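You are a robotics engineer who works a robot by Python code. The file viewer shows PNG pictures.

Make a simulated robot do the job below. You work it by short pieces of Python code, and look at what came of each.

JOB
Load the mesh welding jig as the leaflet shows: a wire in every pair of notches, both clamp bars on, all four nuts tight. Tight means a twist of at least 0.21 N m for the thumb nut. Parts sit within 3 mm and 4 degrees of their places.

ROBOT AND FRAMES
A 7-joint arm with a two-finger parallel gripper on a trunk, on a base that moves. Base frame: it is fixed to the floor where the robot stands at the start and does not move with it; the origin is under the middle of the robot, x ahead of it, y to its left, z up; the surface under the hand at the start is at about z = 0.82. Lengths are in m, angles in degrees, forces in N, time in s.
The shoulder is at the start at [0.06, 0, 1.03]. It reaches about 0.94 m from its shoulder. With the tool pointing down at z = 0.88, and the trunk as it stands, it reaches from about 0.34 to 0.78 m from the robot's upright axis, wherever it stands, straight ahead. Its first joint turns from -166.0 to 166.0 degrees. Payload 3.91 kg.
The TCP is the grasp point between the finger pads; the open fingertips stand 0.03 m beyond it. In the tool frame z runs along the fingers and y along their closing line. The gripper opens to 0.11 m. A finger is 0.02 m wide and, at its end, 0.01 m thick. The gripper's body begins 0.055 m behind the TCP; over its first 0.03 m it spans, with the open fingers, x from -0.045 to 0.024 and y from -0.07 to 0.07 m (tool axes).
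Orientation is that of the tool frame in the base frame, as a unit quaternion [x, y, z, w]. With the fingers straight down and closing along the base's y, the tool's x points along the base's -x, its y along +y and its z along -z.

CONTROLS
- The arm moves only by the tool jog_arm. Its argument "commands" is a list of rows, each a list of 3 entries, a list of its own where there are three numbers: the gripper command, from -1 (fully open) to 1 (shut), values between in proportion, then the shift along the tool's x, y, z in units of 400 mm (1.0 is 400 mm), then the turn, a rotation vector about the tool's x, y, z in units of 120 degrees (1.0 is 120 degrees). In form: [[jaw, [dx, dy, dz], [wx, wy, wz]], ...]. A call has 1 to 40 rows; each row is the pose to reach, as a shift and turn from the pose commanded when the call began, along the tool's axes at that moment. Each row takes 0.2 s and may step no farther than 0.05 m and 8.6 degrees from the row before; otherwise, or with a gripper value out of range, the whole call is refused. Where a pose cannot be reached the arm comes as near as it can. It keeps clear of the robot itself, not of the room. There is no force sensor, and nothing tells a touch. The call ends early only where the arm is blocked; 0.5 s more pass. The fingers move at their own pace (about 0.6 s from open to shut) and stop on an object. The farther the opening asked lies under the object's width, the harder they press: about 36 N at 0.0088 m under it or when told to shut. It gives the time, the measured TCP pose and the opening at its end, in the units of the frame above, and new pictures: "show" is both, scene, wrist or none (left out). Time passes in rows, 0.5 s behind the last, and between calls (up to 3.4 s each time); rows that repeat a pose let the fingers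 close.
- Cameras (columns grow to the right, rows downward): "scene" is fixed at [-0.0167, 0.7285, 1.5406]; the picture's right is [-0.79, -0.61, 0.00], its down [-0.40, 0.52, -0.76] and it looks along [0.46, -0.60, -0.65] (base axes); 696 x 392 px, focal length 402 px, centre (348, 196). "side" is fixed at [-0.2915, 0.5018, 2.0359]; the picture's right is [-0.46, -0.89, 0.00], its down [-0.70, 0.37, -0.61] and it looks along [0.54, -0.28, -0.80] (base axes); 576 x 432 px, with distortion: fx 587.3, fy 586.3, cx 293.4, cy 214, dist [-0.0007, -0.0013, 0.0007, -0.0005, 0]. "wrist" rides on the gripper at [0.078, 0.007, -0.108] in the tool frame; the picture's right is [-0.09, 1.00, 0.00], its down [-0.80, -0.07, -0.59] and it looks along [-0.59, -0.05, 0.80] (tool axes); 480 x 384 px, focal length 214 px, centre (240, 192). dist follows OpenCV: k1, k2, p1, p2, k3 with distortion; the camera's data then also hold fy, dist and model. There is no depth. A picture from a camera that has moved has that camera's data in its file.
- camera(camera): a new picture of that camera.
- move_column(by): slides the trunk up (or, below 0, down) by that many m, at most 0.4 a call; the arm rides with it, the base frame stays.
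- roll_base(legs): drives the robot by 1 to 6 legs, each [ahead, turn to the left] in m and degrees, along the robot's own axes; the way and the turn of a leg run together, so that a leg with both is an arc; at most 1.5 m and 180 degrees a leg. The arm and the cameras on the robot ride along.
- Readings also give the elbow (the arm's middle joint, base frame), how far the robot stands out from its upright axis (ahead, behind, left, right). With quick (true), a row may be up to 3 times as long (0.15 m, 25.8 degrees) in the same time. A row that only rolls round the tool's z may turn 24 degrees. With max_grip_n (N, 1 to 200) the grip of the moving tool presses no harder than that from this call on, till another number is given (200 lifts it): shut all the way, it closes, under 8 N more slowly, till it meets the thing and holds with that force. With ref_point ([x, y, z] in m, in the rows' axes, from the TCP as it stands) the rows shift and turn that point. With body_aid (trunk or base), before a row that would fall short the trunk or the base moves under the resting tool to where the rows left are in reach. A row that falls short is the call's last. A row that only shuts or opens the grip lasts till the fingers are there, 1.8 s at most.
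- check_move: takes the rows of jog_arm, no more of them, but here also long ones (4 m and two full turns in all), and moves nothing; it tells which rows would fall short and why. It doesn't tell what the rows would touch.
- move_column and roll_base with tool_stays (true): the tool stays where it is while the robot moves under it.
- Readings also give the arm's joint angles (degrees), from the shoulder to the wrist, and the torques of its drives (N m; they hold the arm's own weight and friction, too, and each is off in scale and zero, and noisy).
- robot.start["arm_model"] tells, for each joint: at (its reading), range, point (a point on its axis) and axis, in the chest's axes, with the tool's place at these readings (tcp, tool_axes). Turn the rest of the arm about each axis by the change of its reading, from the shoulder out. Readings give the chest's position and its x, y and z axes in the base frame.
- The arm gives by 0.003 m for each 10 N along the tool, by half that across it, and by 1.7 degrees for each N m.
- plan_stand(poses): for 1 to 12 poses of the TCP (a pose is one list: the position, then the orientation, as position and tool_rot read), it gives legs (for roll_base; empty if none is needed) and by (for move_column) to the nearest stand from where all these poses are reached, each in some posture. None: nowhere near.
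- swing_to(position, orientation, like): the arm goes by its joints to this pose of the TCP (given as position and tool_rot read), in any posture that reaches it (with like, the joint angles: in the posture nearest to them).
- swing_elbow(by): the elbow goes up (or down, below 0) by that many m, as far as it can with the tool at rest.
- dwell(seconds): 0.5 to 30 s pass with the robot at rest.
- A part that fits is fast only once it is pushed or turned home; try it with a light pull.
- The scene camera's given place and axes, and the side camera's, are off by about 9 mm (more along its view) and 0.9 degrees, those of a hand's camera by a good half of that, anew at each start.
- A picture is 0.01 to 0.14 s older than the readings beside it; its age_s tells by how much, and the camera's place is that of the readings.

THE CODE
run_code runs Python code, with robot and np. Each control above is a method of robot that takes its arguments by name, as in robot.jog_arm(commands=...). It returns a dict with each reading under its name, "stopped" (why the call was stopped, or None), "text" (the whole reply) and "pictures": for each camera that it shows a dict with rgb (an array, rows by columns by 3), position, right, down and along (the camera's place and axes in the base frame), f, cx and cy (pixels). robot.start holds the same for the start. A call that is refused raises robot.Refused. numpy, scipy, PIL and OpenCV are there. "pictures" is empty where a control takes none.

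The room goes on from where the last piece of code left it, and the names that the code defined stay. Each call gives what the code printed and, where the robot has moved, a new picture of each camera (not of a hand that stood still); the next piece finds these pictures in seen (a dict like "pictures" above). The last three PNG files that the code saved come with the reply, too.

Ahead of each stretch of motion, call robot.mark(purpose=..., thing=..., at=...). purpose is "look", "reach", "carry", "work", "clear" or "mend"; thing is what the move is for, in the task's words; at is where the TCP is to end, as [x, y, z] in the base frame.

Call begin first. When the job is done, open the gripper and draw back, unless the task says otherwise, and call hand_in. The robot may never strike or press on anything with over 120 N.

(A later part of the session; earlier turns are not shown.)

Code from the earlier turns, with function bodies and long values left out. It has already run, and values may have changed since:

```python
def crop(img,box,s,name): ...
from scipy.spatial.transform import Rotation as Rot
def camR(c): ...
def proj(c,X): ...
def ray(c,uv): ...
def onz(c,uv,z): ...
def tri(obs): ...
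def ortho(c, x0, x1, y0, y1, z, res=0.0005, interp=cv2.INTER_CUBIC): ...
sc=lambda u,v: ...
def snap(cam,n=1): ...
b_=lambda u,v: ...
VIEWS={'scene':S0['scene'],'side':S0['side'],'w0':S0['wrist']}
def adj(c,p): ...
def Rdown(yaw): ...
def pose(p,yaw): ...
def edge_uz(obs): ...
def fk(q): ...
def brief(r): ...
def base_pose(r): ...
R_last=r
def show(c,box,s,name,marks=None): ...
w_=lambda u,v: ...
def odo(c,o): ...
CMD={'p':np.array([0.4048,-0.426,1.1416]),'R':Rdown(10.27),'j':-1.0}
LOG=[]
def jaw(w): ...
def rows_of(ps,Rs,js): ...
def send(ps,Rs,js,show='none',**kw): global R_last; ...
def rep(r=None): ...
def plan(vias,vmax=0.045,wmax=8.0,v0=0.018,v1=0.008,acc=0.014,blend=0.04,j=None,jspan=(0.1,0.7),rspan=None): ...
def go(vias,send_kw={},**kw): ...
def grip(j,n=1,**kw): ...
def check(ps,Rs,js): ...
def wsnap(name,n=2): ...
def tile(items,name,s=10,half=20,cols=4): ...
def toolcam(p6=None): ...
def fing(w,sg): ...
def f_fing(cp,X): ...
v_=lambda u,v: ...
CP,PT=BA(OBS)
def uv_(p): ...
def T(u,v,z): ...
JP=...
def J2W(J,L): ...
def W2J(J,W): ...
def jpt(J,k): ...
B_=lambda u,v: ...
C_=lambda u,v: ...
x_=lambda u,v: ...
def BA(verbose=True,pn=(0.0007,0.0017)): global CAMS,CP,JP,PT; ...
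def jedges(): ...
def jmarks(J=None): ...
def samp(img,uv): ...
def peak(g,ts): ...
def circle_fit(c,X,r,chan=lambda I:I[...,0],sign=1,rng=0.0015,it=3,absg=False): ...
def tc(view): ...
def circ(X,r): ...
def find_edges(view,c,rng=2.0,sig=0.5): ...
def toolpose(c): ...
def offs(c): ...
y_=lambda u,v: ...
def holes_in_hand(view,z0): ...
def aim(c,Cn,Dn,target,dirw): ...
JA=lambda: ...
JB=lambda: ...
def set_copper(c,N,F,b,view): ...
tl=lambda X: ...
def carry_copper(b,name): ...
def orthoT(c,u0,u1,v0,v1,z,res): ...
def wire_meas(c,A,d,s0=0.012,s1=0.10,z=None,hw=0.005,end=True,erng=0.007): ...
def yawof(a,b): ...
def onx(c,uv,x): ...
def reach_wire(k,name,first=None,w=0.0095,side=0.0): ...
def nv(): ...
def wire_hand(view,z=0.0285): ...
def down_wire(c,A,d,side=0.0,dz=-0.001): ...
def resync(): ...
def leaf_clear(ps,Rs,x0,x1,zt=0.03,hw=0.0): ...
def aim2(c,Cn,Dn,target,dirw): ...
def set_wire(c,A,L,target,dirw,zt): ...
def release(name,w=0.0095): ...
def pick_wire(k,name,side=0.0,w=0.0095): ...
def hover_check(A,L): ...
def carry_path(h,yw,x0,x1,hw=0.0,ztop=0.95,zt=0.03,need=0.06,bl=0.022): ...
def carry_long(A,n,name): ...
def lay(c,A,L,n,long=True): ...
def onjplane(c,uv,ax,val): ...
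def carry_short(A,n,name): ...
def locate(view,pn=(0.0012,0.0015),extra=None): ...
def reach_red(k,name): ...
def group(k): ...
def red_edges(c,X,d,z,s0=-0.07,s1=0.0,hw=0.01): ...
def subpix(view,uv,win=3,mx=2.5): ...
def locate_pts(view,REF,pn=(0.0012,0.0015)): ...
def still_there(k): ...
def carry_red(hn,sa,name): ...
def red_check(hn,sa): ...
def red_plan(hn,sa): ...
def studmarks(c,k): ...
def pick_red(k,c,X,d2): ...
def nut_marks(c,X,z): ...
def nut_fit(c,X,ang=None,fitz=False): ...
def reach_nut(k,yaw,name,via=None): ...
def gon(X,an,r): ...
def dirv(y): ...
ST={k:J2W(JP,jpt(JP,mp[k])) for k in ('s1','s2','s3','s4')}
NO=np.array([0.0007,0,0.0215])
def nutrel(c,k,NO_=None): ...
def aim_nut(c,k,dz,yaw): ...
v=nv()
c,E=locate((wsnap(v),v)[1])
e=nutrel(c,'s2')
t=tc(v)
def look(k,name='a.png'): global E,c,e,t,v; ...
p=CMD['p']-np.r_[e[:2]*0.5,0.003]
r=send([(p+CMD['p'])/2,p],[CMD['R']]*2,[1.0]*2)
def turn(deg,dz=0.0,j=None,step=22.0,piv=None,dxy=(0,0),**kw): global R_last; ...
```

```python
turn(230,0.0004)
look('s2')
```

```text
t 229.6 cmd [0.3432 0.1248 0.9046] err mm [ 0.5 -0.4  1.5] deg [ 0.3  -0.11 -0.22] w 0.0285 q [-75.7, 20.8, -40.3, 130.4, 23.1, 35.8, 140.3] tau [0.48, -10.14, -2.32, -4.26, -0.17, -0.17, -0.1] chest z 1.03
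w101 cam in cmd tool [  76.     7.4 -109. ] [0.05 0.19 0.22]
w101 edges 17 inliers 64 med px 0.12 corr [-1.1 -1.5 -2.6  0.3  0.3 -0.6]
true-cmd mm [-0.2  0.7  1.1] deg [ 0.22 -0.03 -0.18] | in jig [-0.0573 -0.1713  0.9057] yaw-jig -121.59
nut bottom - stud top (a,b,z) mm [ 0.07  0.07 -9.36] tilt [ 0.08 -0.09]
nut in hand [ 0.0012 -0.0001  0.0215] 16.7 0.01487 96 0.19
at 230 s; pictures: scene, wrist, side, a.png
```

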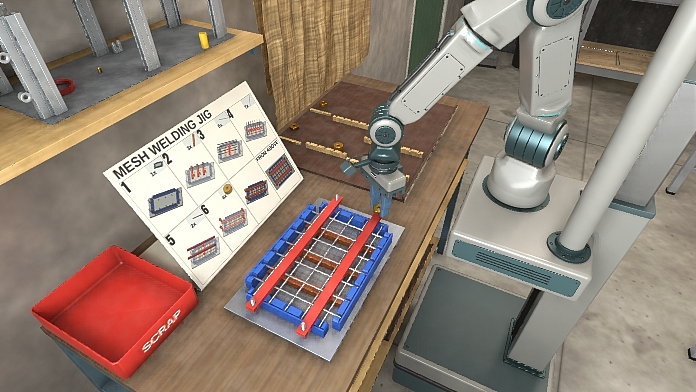

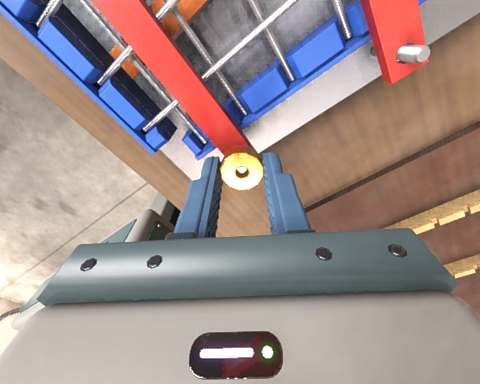

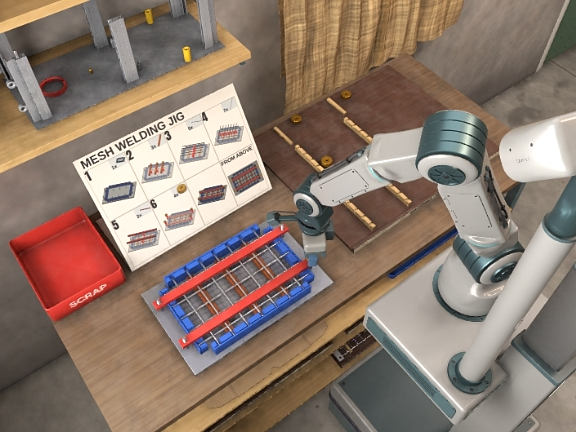

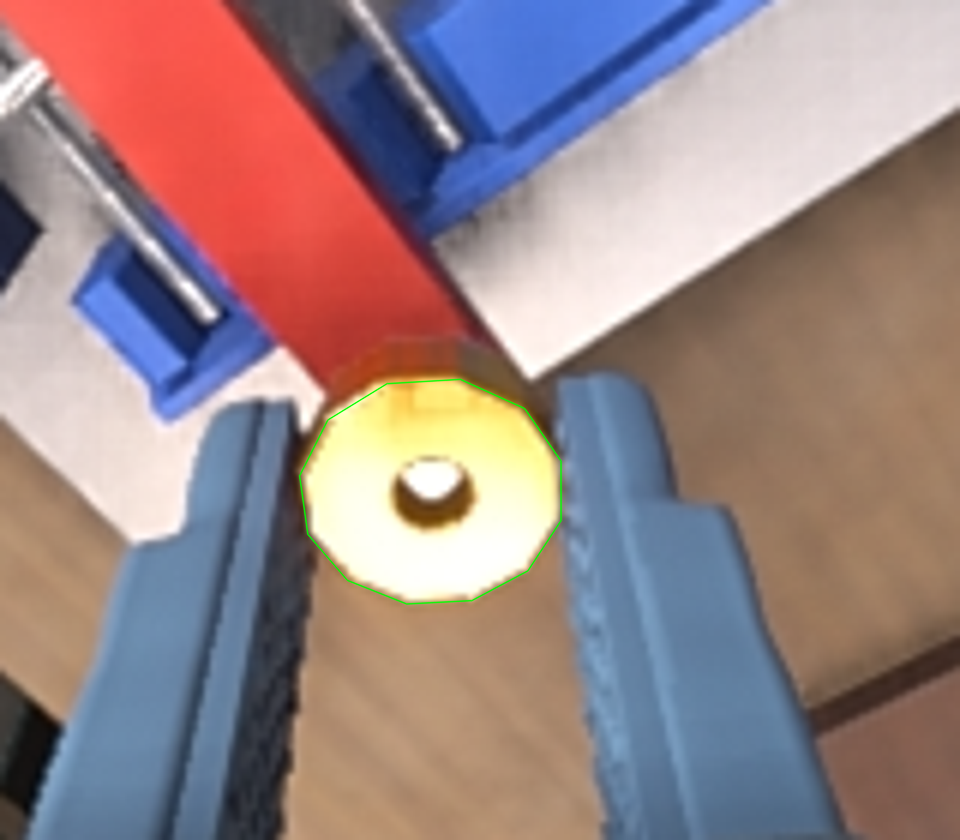

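```python
def seq(steps,step=23.0,**kw):
    """steps: ('j',value) or ('t',deg,target position or None). One call, turns about the tool's axis."""
    global R_last
    p0,R0=CMD['p'].copy(),CMD['R']; rows=[]; p=p0.copy(); a=0.0; j=CMD['j']
    row=lambda j,p,a:[float(j),(R0.inv().apply(p-p0)/0.4).tolist(),[0,0,a/120]]
    for s in steps:
        if s[0]=='j': j=s[1]; rows.append(row(j,p,a))
        else:
            n=max(1,int(np.ceil(abs(s[1])/(s[3] if len(s)>3 else step)))); q=p if s[2] is None else np.array(s[2],float)
            rows+=[row(j,p+(q-p)*i/n,a+s[1]*i/n) for i in range(1,n+1)]; p=q; a+=s[1]
    r=robot.jog_arm(commands=rows,**kw); R_last=r
    CMD.update(p=p,R=R0*Rot.from_euler('z',a,degrees=True),j=j); LOG.append((CMD['p'].copy(),CMD['R'],{a:b for a,b in r.items() if a!='pictures'}))
    rep(r)
    if r['stopped'] or 'short' in r['text']: print('STOPPED',r['text']); raise RuntimeError('stopped')
    return r
JO=jaw(0.038)
AX=ST['s2'][:2]-np.array([-0.0002,0.0006])
print(R_last['text'])
seq([('t',20,None),('j',JO),('t',-360,np.r_[AX,0.9054]),('j',1.0)])
look('s2')
```

```text
t: 229.6
position: [0.3437, 0.1244, 0.9061]
tool_rot: [0.829, 0.56, 0.0, 0.0]
grip_width: 0.0285
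joint angles: [-75.7, 20.8, -40.3, 130.4, 23.1, 35.8, 140.3]
joint torques: [0.48, -10.14, -2.32, -4.26, -0.17, -0.17, -0.1]
elbow: [0.1493, 0.0024, 1.3739]
joints allow a turn about the tool's z of: [70.0, -360.0]
trunk travel left (down, up): [-0.475, 0.135]
robot x, y, heading: [0.0514, -0.1658, 10.0]
stands out: [0.411, 0.252, 0.325, 0.258]
chest position: [0.0505, -0.1688, 1.03]
chest axes: [[0.984, 0.1779, 0.0001], [-0.1779, 0.984, 0.0], [-0.0001, 0.0, 1.0]]
t 234.7 cmd [0.3433 0.1255 0.9054] err mm [0.  1.  0.7] deg [ 0.24 -0.26 -0.14] w 0.0291 q [-8.9, 19.8, 35.7, 130.3, -20.6, 35.1, -157.9] tau [1.11, -11.34, 1.72, -4.77, -0.2, -0.22, -0.14] chest z 1.0304
w102 cam in cmd tool [  77.4    6.3 -109.3] [-0.04  0.44  0.18]
w102 edges 19 inliers 71 med px 0.15 corr [-0.2 -0.7 -0.8  0.3  0.2  0.4]
true-cmd mm [0.  0.9 0. ] deg [ 0.3  -0.35 -0.2 ] | in jig [-0.0567 -0.1706  0.9054] yaw-jig -141.61
nut bottom - stud top (a,b,z) mm [ 0.99  0.63 -9.57] tilt [0.   0.24]
nut in hand [ 0.     -0.0001  0.0215] 7.2 0.01463 120 0.16
at 235 s; pictures: scene, wrist, side, a.png
```

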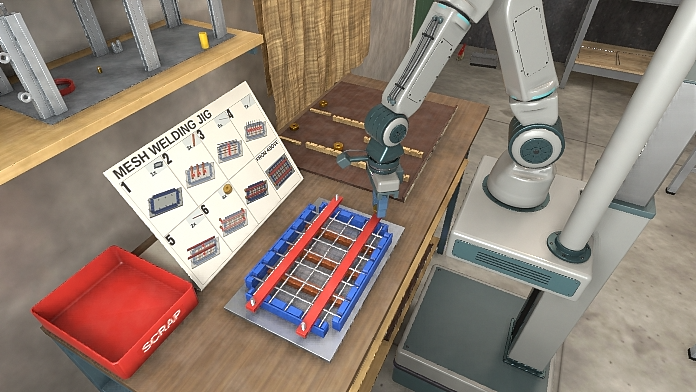

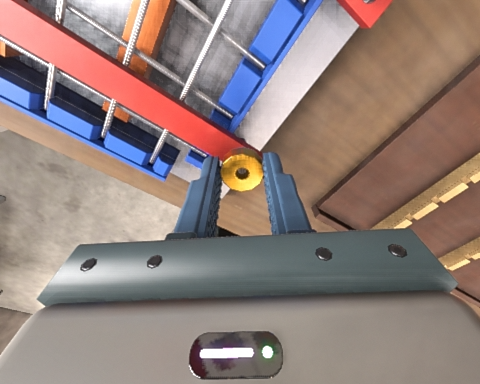

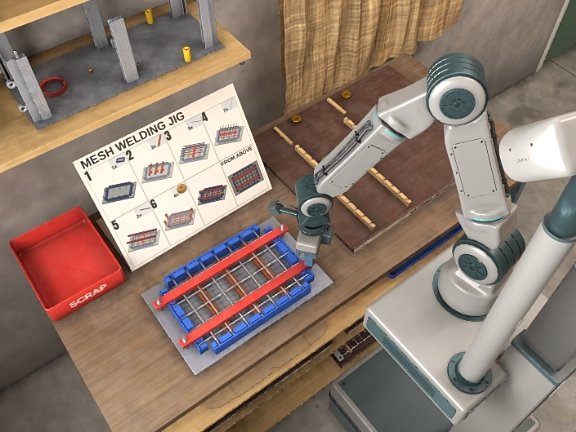

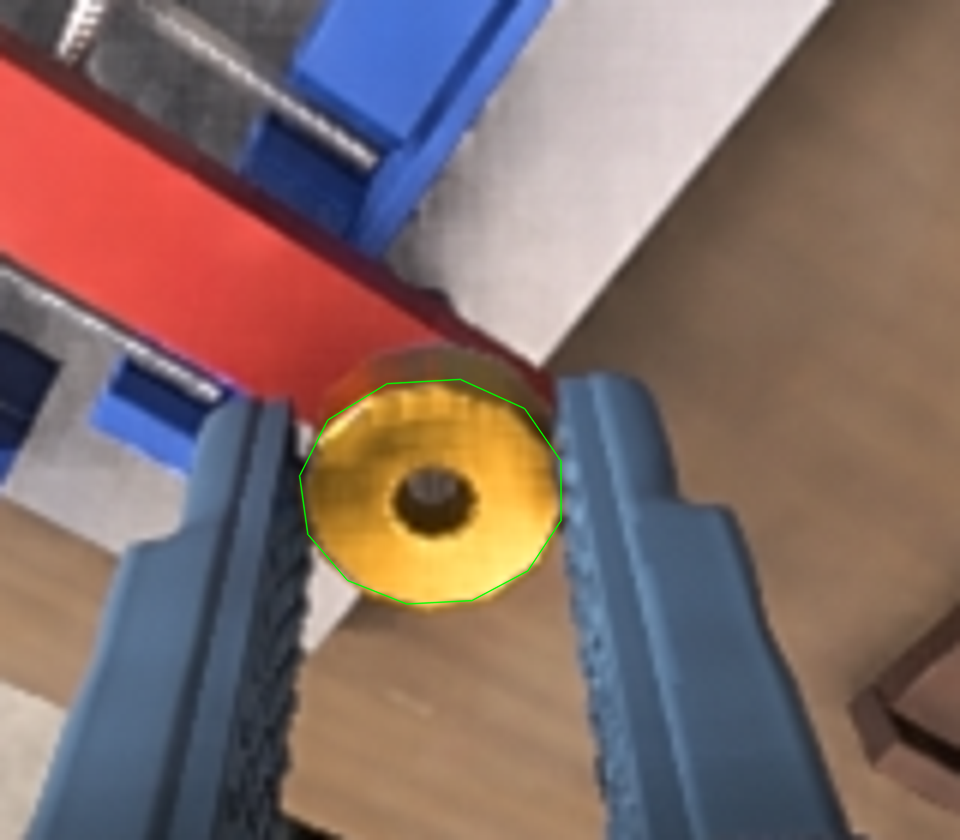

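```python
print([l for l in R_last['text'].split('\n') if 'allow' in l])
seq([('t',360,np.r_[AX,0.9054-0.00125])])
look('s2'); print([l for l in R_last['text'].split('\n') if 'allow' in l])
```

```text
["joints allow a turn about the tool's z of: [360.0, -60.0]"]
t 238.2 cmd [0.3433 0.1255 0.9042] err mm [ 0.9 -0.4  0.1] deg [ 0.2   0.1  -0.14] w 0.0291 q [-80.1, 22.7, -45.6, 130.3, 27.4, 36.9, 156.3] tau [1.25, -11.05, -2.12, -4.94, 0.06, -0.14, -0.09] chest z 1.0301
w103 cam in cmd tool [  77.1    7.1 -108.3] [0.26 0.24 0.26]
w103 edges 19 inliers 66 med px 0.14 corr [-0.4 -1.  -1.5  0.2  1.1 -1.3]
true-cmd mm [ 0.1  0.8 -0.2] deg [ 0.35  0.01 -0.17] | in jig [-0.0567 -0.1707  0.904 ] yaw-jig -141.58
nut bottom - stud top (a,b,z) mm [  0.84   0.63 -11.02] tilt [-0.06 -0.12]
nut in hand [-0.0001 -0.0001  0.0215] 9.2 0.01486 114 0.17
["joints allow a turn about the tool's z of: [50.0, -360.0]"]
at 238 s; pictures: scene, wrist, side, a.png
```

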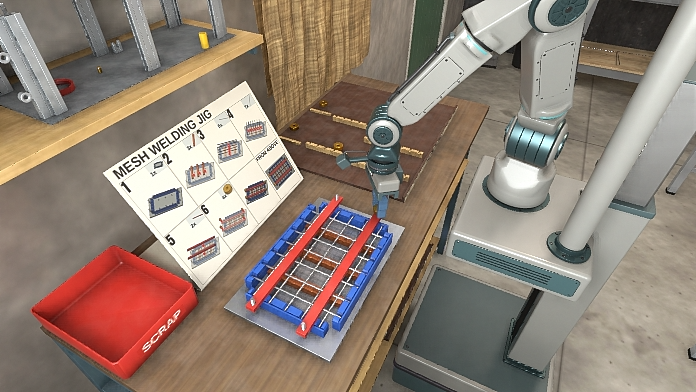

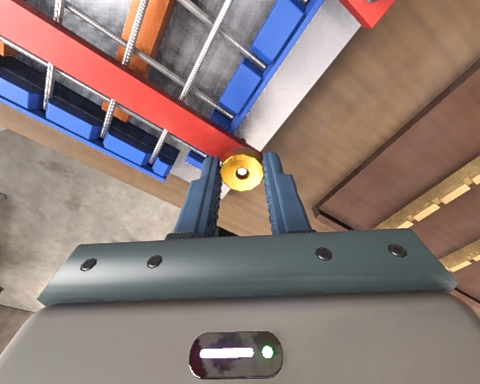

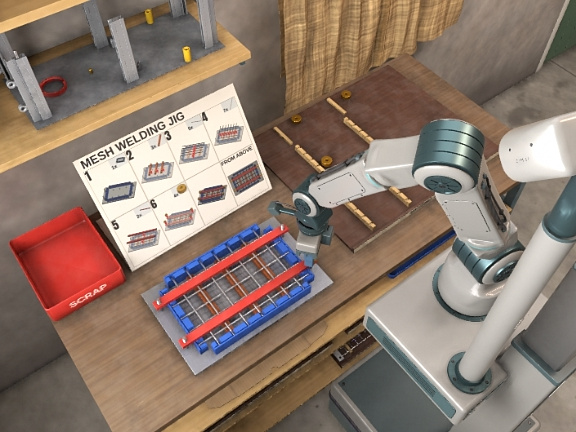

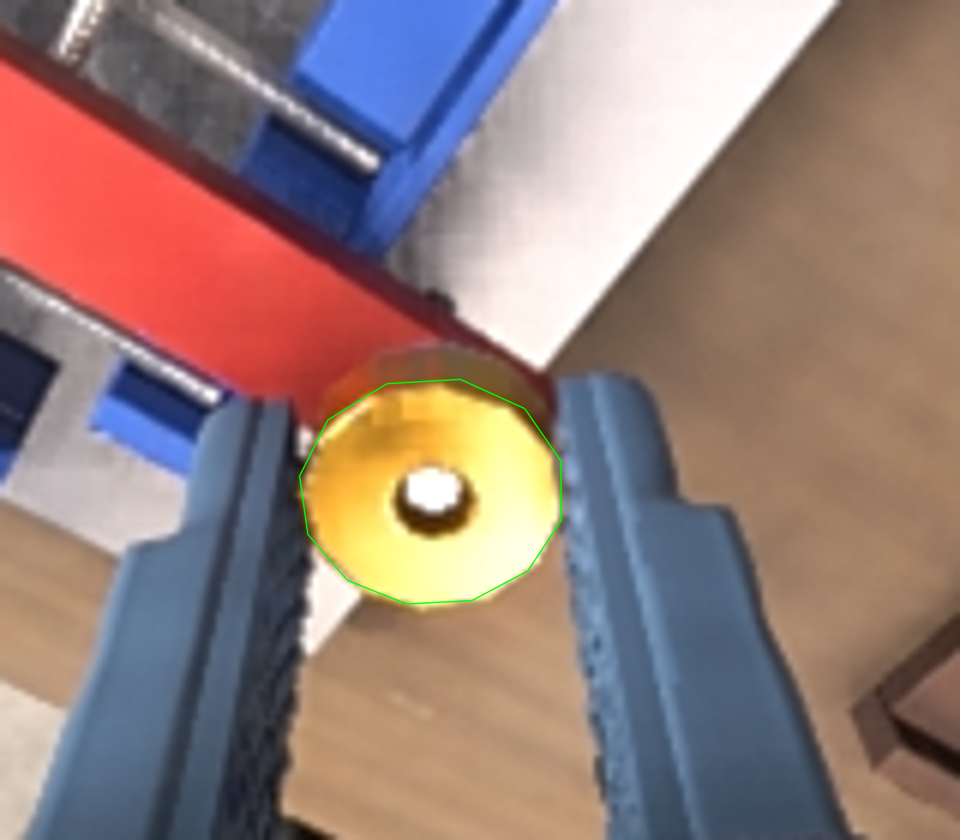

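```python
seq([('j',JO),('t',-366,None),('j',1.0),('t',240,np.r_[AX,CMD['p'][2]-0.0009])])
look('s2')
```

```text
t 245.5 cmd [0.3433 0.1255 0.9032] err mm [ 0.6 -0.6  0.6] deg [ 0.18 -0.22 -0.26] w 0.0287 q [-55.1, 17.5, -16.5, 130.4, 8.7, 33.1, 48.3] tau [2.01, -10.81, -1.27, -3.94, -0.24, 0.03, -0.06] chest z 1.0303
w104 cam in cmd tool [  78.2    7.1 -109.2] [-0.1  -0.07  0.36]
w104 edges 17 inliers 52 med px 0.15 corr [ 0.4 -1.1 -0.2 -1.5  0.8 -0.8]
true-cmd mm [-0.1  0.7  0.1] deg [ 0.08 -0.17 -0.3 ] | in jig [-0.0569 -0.1707  0.9033] yaw-jig -15.71
nut bottom - stud top (a,b,z) mm [ -0.53   0.18 -11.7 ] tilt [0.22 0.06]
nut in hand [0.0011 0.0003 0.0215] 14.0 0.01451 120 0.16
at 246 s; pictures: scene, wrist, side, a.png
```

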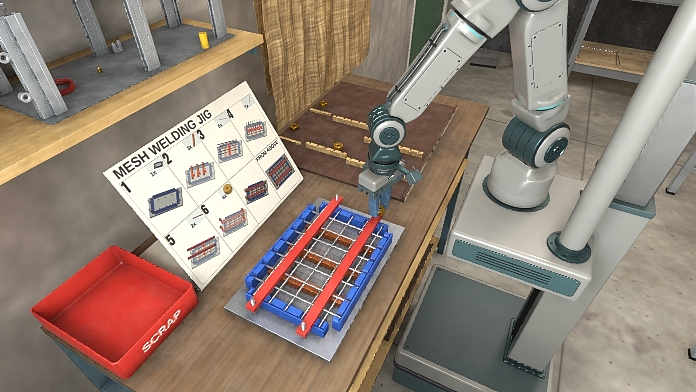

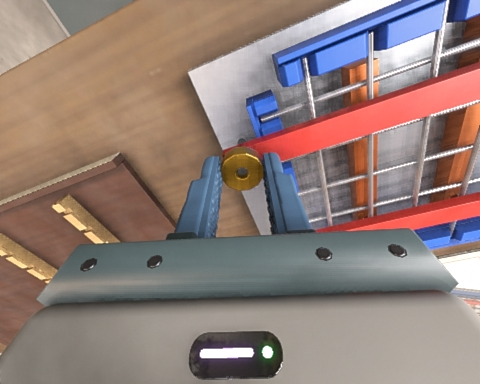

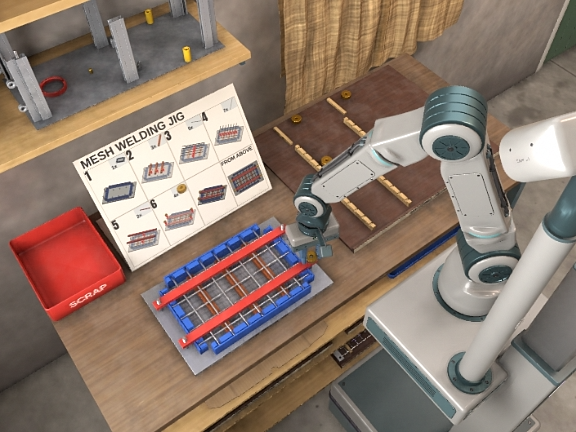

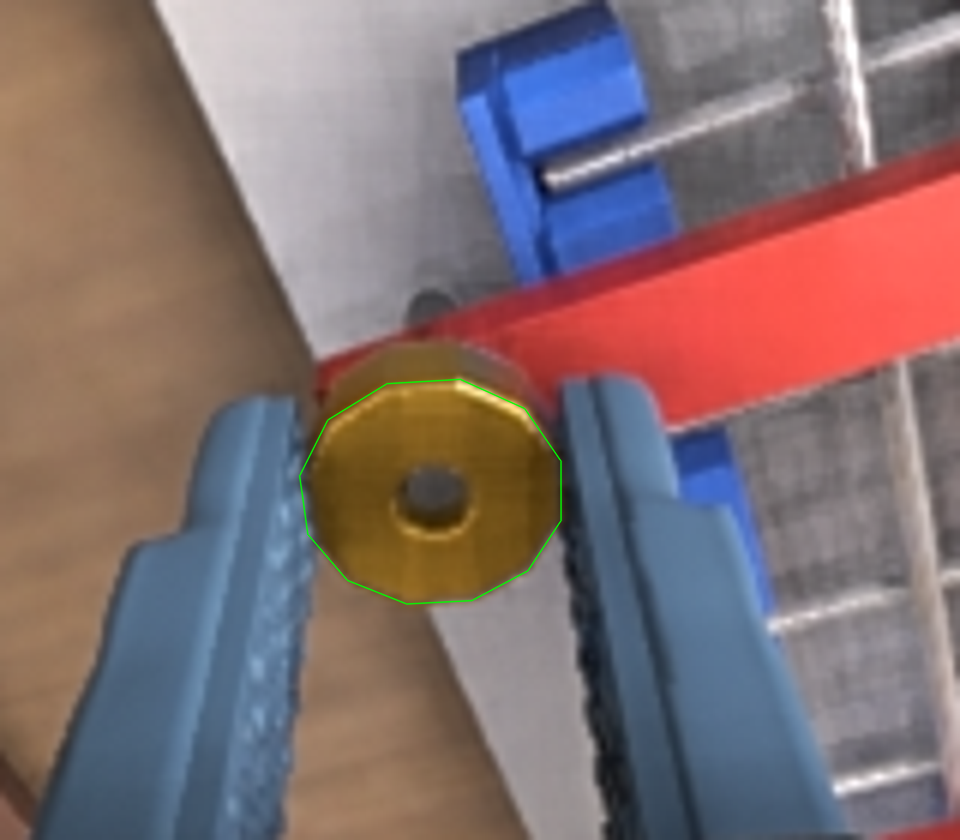

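```python
seq([('t',126,np.r_[AX,CMD['p'][2]-0.00045])])
look('s2')
```

```text
t 247.2 cmd [0.3433 0.1255 0.9028] err mm [0.4 0.4 1.5] deg [ 0.25 -0.01 -0.25] w 0.0287 q [-80.9, 23.0, -46.6, 130.5, 28.4, 36.6, 155.4] tau [0.37, -11.58, -2.47, -4.46, -0.11, -0.35, -0.06] chest z 1.0302
w105 cam in cmd tool [  75.9    5.6 -109.5] [0.2  0.41 0.36]
w105 edges 19 inliers 67 med px 0.14 corr [ 1.  -1.7 -1.6  0.3  1.2 -0.4]
true-cmd mm [-0.2  0.6  0.3] deg [ 0.42 -0.17 -0.3 ] | in jig [-0.057  -0.1708  0.9031] yaw-jig -141.71
nut bottom - stud top (a,b,z) mm [  0.63   0.46 -11.87] tilt [-0.13  0.06]
nut in hand [0.0005 0.0001 0.0215] 16.0 0.01468 119 0.13
at 247 s; pictures: scene, wrist, side, a.png
```

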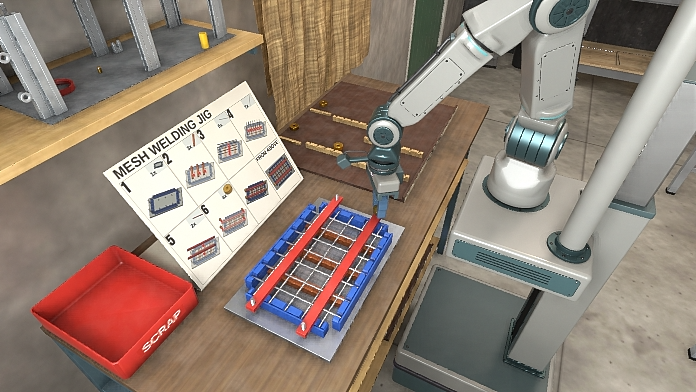

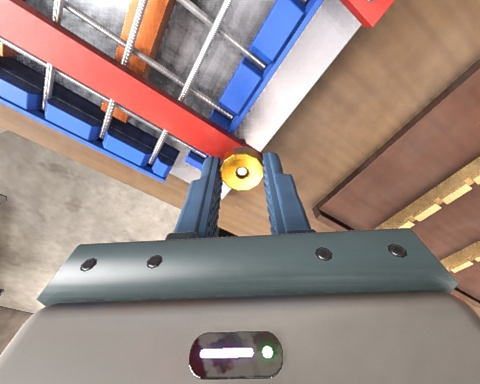

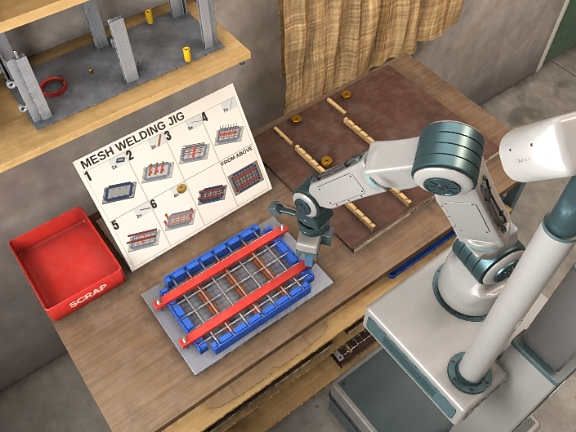

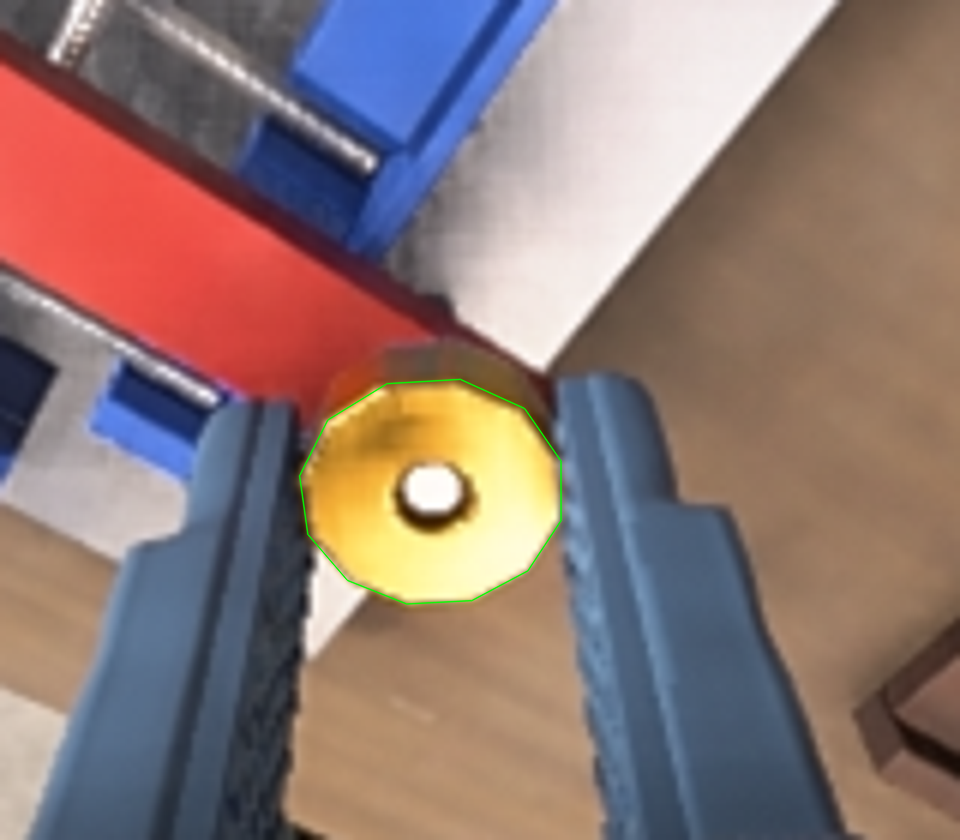

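```python
seq([('j',JO),('t',-360,None),('j',1.0),('t',90,np.r_[AX,CMD['p'][2]-0.0003])])
look('s2')
```

```text
t 253.1 cmd [0.3433 0.1255 0.9025] err mm [ 0.5  0.7 -0.6] deg [ 0.08 -0.03 -0.24] w 0.0285 q [-27.5, 17.5, 14.4, 130.4, -8.0, 33.0, -79.8] tau [0.66, -11.69, 0.76, -4.48, 0.01, 0.01, -0.04] chest z 1.0302
w106 cam in cmd tool [  77.7    7.1 -109.2] [0.21 0.09 0.29]
w106 edges 8 inliers 28 med px 0.1 corr [-0.3 -0.6  0.4  0.   0.2  0. ]
true-cmd mm [-0.   0.7 -0.4] deg [ 0.09 -0.2  -0.28] | in jig [-0.0568 -0.1707  0.9021] yaw-jig 128.31
nut bottom - stud top (a,b,z) mm [  0.66  -0.57 -12.88] tilt [0.21 0.09]
nut in hand [-0.      0.      0.0215] 16.2 0.01482 117 0.19
at 253 s; pictures: scene, wrist, side, a.png
```

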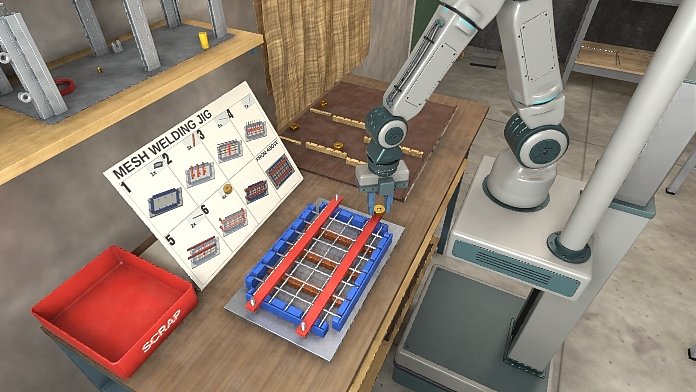

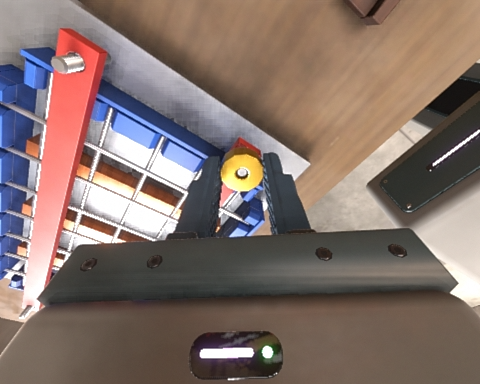

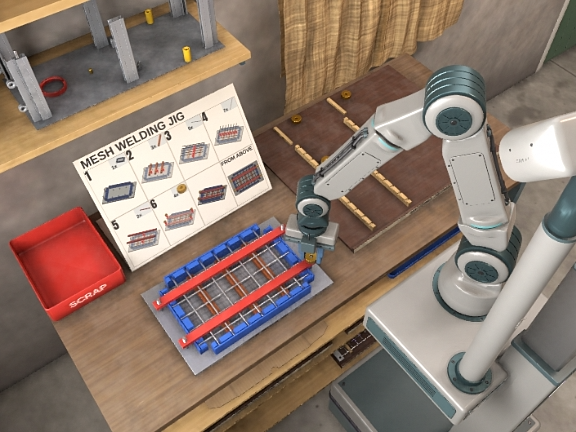

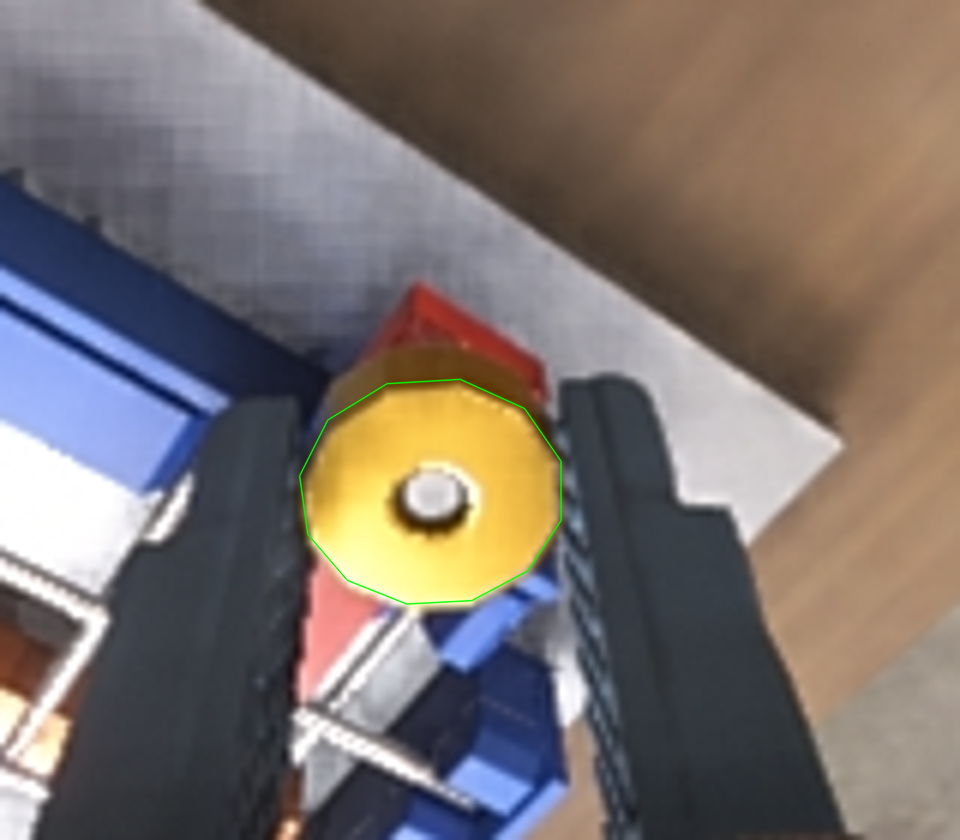

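```python
print(VIEWS[v]['r'].keys())
seq([('t',90,np.r_[AX,CMD['p'][2]-0.0003])])
look('s2')
```

```text
dict_keys(['stopped', 'text', 'taken'])
t 254.5 cmd [0.3433 0.1255 0.9022] err mm [ 0.6  0.7 -0.6] deg [ 0.2   0.1  -0.14] w 0.0285 q [-43.9, 17.1, -4.0, 130.4, 2.2, 32.7, 0.2] tau [0.39, -12.57, -0.38, -4.54, 0.09, -0.18, -0.05] chest z 1.0302
w107 cam in cmd tool [  77.9    7.3 -108. ] [ 0.03 -0.04  0.15]
w107 edges 6 inliers 16 med px 0.1 corr [-0.1 -0.  -0.4 -0.2 -0.1 -0.4]
true-cmd mm [ 0.1  0.6 -0.4] deg [ 0.   -0.07 -0.13] | in jig [-0.0567 -0.1708  0.9018] yaw-jig 38.46
nut bottom - stud top (a,b,z) mm [ -0.27  -0.65 -13.17] tilt [ 0.29 -0.04]
nut in hand [0.0002 0.0002 0.0215] 11.6 0.01494 111 0.13
at 255 s; pictures: scene, wrist, side, a.png
```

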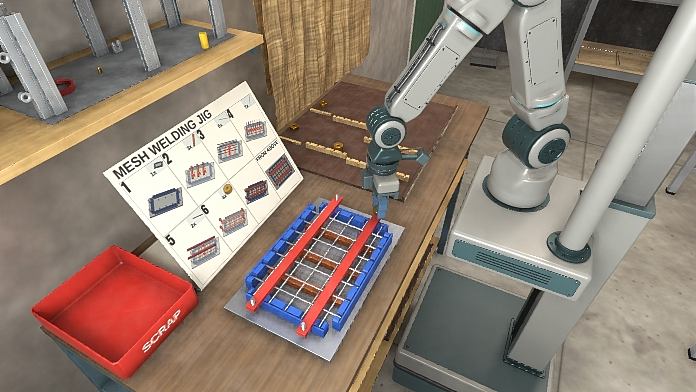

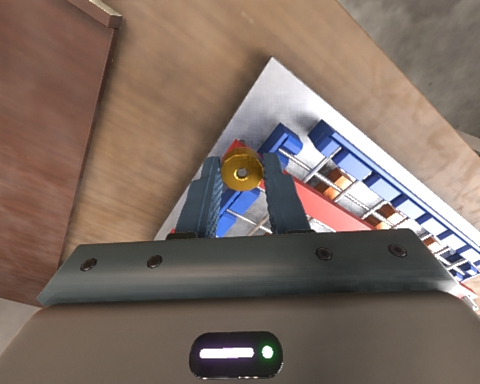

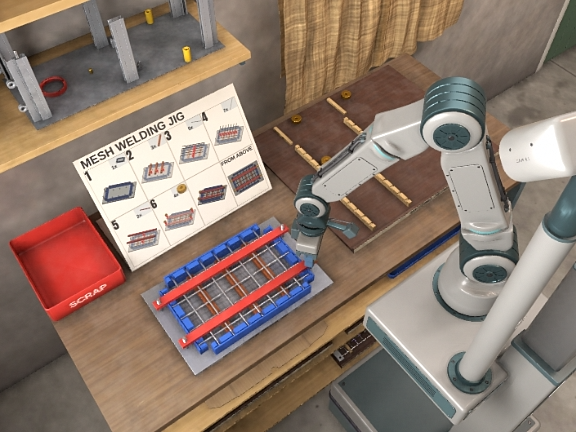

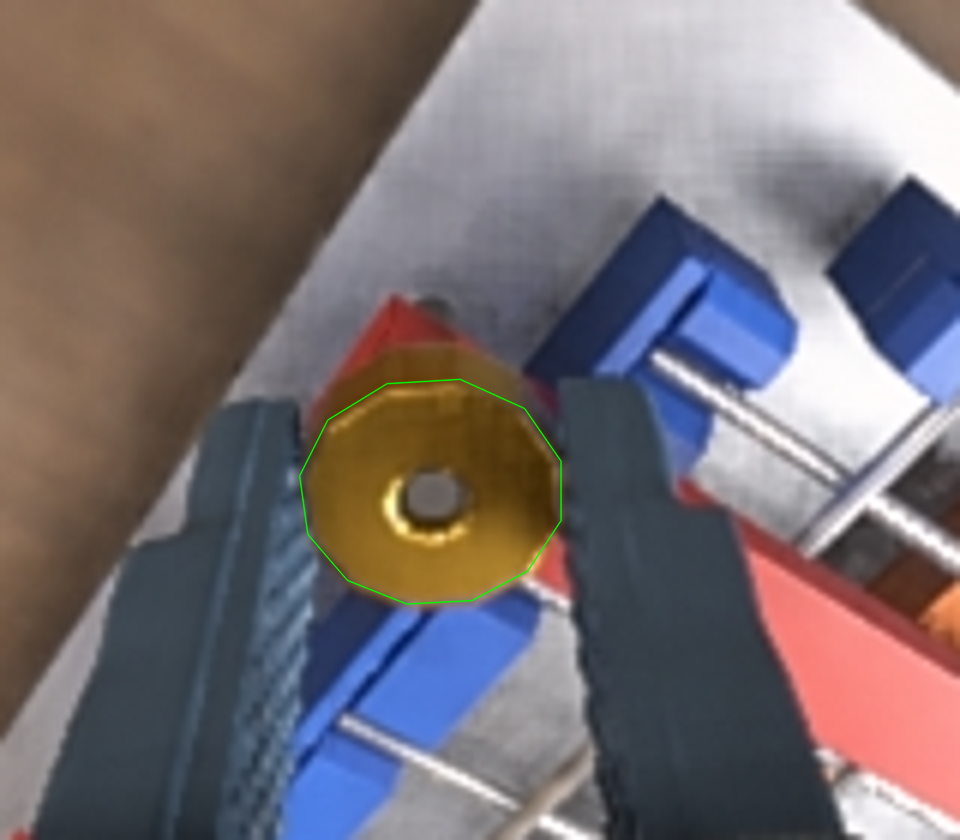

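```python
seq([('t',90,np.r_[AX,CMD['p'][2]-0.0003])])
look('s2')
```

```text
t 255.8 cmd [0.3433 0.1255 0.9019] err mm [-0.8 -0.1 -0. ] deg [-0.02  0.01 -0.39] w 0.0285 q [-62.6, 18.6, -25.1, 130.3, 14.0, 33.8, 79.3] tau [0.54, -11.68, -1.39, -5.22, -0.08, -0.26, -0.1] chest z 1.0296
w108 cam in cmd tool [  78.5    7.9 -107.1] [0.05 0.12 0.47]
w108 edges 18 inliers 59 med px 0.19 corr [ 0.   0.6 -1.4 -0.1  0.4 -2.2]
true-cmd mm [ 0.1  0.8 -0.3] deg [-0.    0.16 -0.35] | in jig [-0.0567 -0.1707  0.9016] yaw-jig -51.76
nut bottom - stud top (a,b,z) mm [ -0.29   0.5  -13.46] tilt [ 0.3  -0.27]
nut in hand [0.0003 0.     0.0215] 13.2 0.01476 120 0.17
at 256 s; pictures: scene, wrist, side, a.png
```

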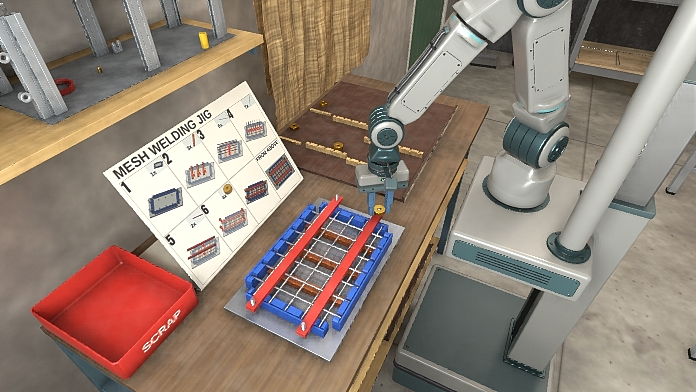

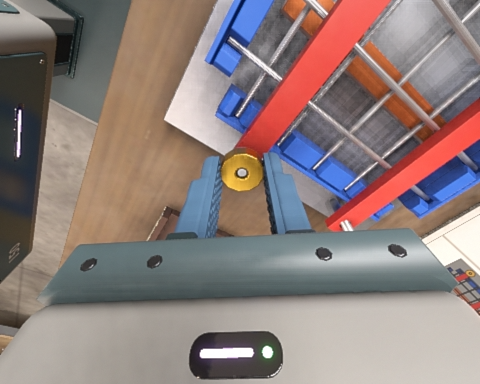

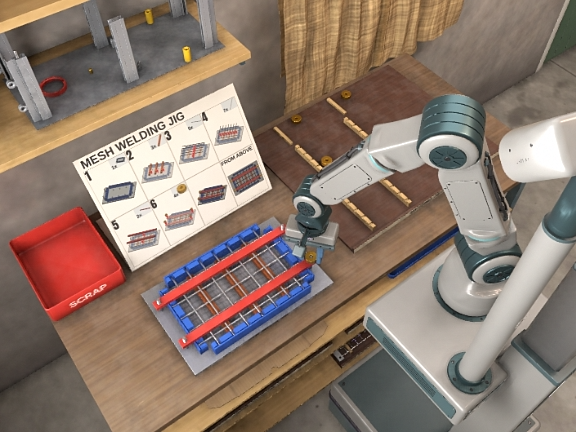

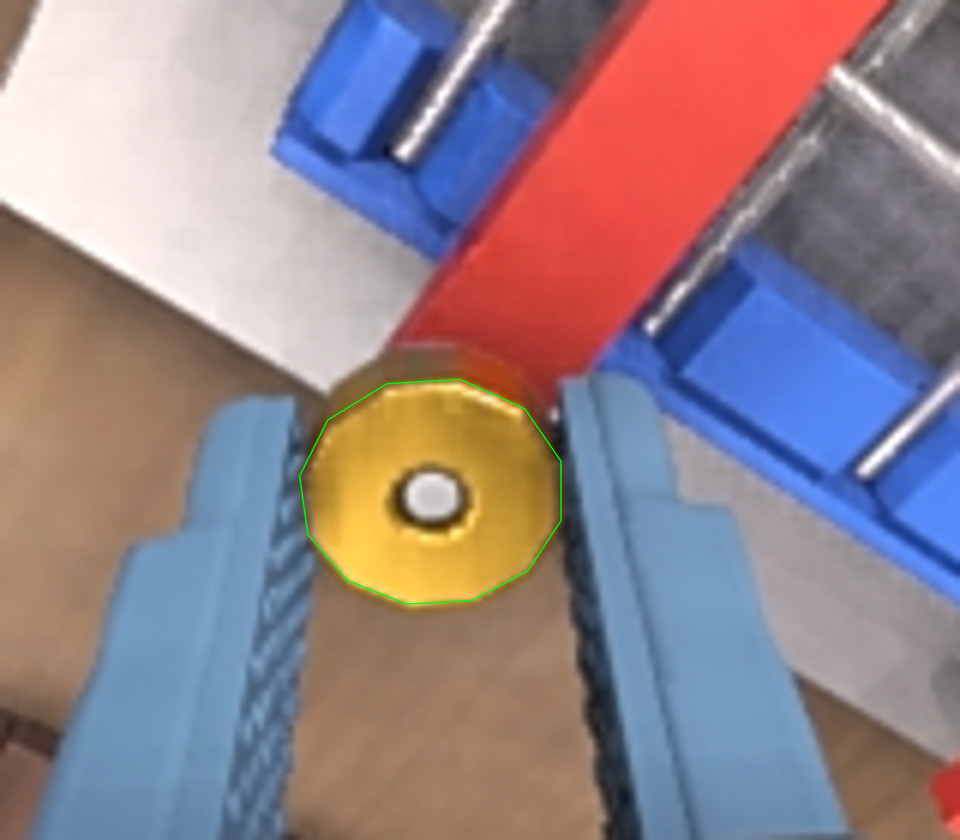

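```python
seq([('t',90,np.r_[AX,CMD['p'][2]-0.0003])])
look('s2')
```

```text
t 257.0 cmd [0.3433 0.1255 0.9016] err mm [-0.8 -0.2  0.1] deg [ 0.3  -0.11 -0.4 ] w 0.0285 q [-81.5, 23.8, -47.5, 130.5, 29.9, 36.8, 154.1] tau [1.53, -11.31, -2.78, -4.35, -0.32, -0.26, -0.09] chest z 1.0299
w109 cam in cmd tool [  77.2    7.5 -108.7] [0.24 0.32 0.36]
w109 edges 19 inliers 70 med px 0.15 corr [-0.4 -0.9 -0.8  0.2  0.1  0.4]
true-cmd mm [-0.1  0.5 -0.4] deg [ 0.39 -0.05 -0.38] | in jig [-0.0569 -0.1709  0.9012] yaw-jig -141.79
nut bottom - stud top (a,b,z) mm [  0.65   0.39 -13.82] tilt [-0.1  -0.06]
nut in hand [ 0.     -0.0001  0.0215] 14.2 0.01483 118 0.14
at 257 s; pictures: scene, wrist, side, a.png
```

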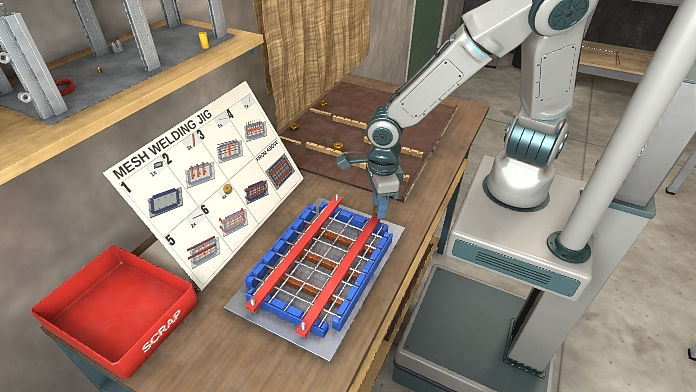

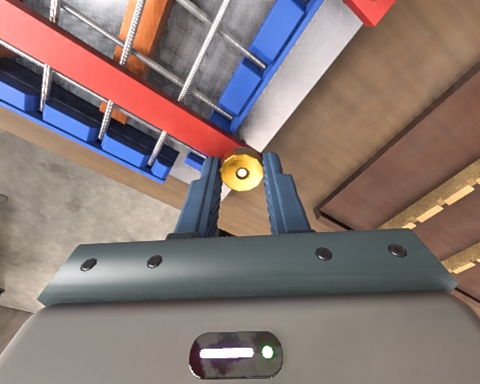

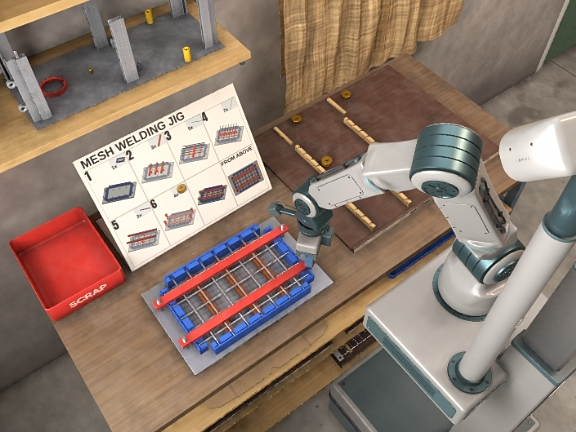

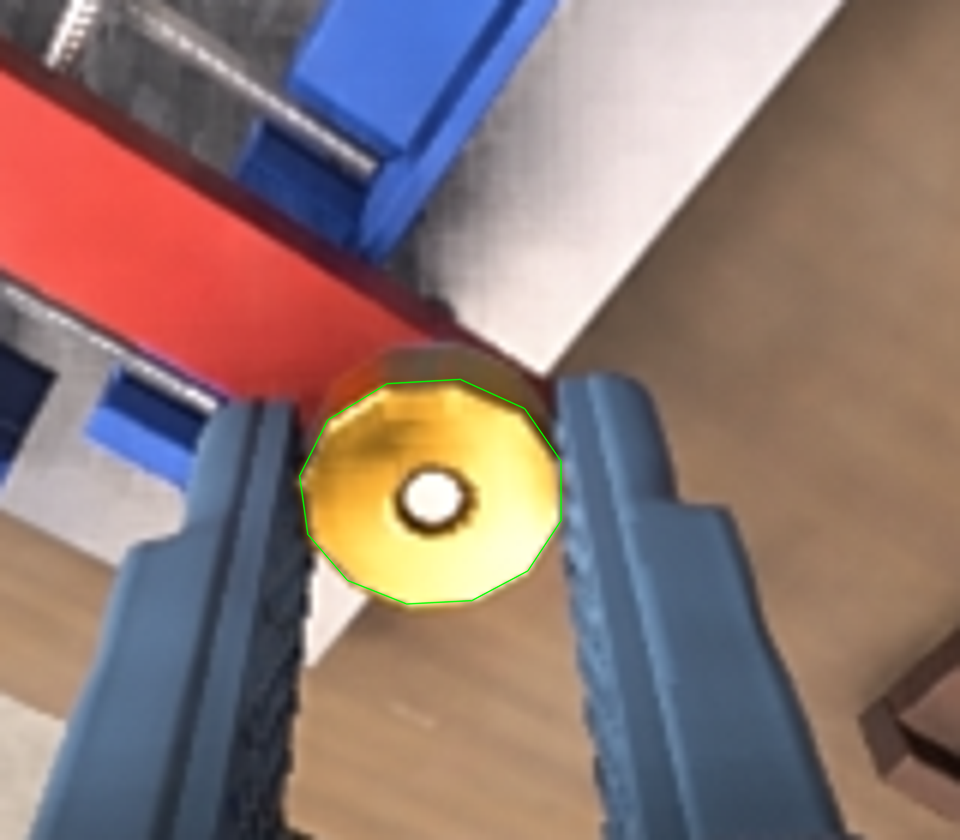

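```python
seq([('j',JO),('t',-360,None),('j',1.0),('t',130,np.r_[AX,CMD['p'][2]-0.0003])])
look('s2')
```

```text
t 263.3 cmd [0.3433 0.1255 0.9013] err mm [-0.3  1.6  0.9] deg [-0.04  0.03  0.14] w 0.0288 q [-32.9, 17.4, 8.5, 130.3, -5.1, 32.8, -42.9] tau [1.31, -12.38, 0.21, -4.72, 0.17, 0.02, 0.17] chest z 1.0299
w110 cam in cmd tool [  76.7    7.2 -109. ] [ 0.24  0.21 -0.15]
w110 edges 6 inliers 17 med px 0.1 corr [-0.4 -0.3 -0.2 -0.1 -0.3  0.3]
true-cmd mm [-0.2  1.2 -0.1] deg [-0.17 -0.27  0.13] | in jig [-0.0569 -0.1703  0.9012] yaw-jig 88.72
nut bottom - stud top (a,b,z) mm [  0.13  -0.47 -13.76] tilt [0.47 0.16]
nut in hand [0.0006 0.0002 0.0215] 13.5 0.01497 98 0.13
at 263 s; pictures: scene, wrist, side, a.png
```

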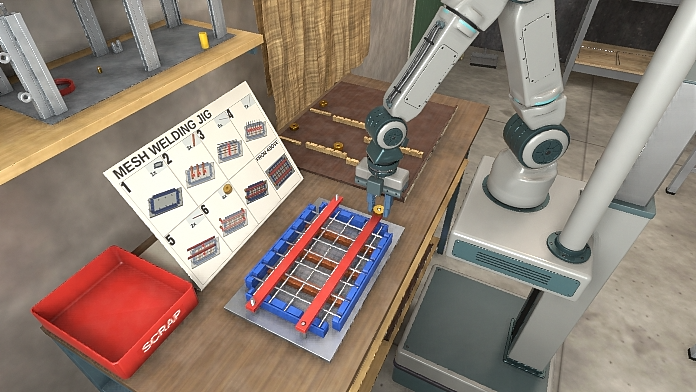

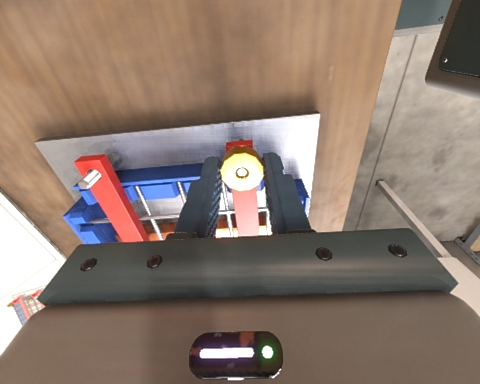

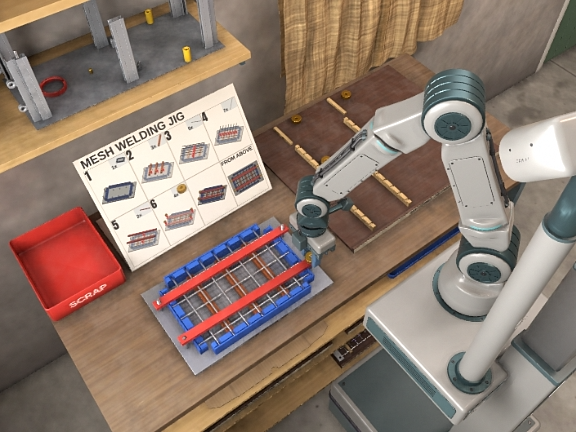

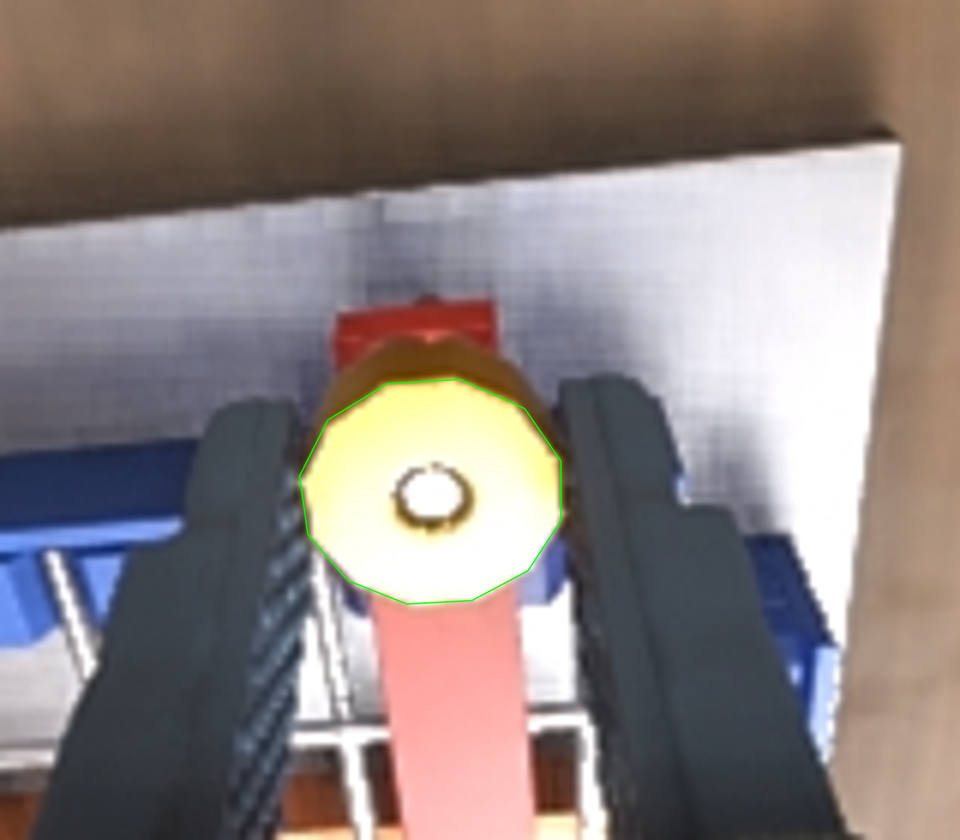

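```python
sc=adj(snap('scene',4),CP['scene']); sd=adj(snap('side',4),CP['side'])
def barmarks(a,z=0.8646,hw=0.0125,hl=0.183): return J2W(JP,[[a-hw,-hl,z],[a+hw,-hl,z],[a+hw,hl,z],[a-hw,hl,z],[a-hw,-hl,z]])
show(sc,(230,250,350,360),9,'a.png')
show(sd,(140,270,250,370),9,'b.png')
show(sd,(140,200,340,370),5,'c.png',{'b':barmarks(-0.057),'c':barmarks(0.057)})
```

```text
at 263 s; pictures: a.png, b.png, c.png
```

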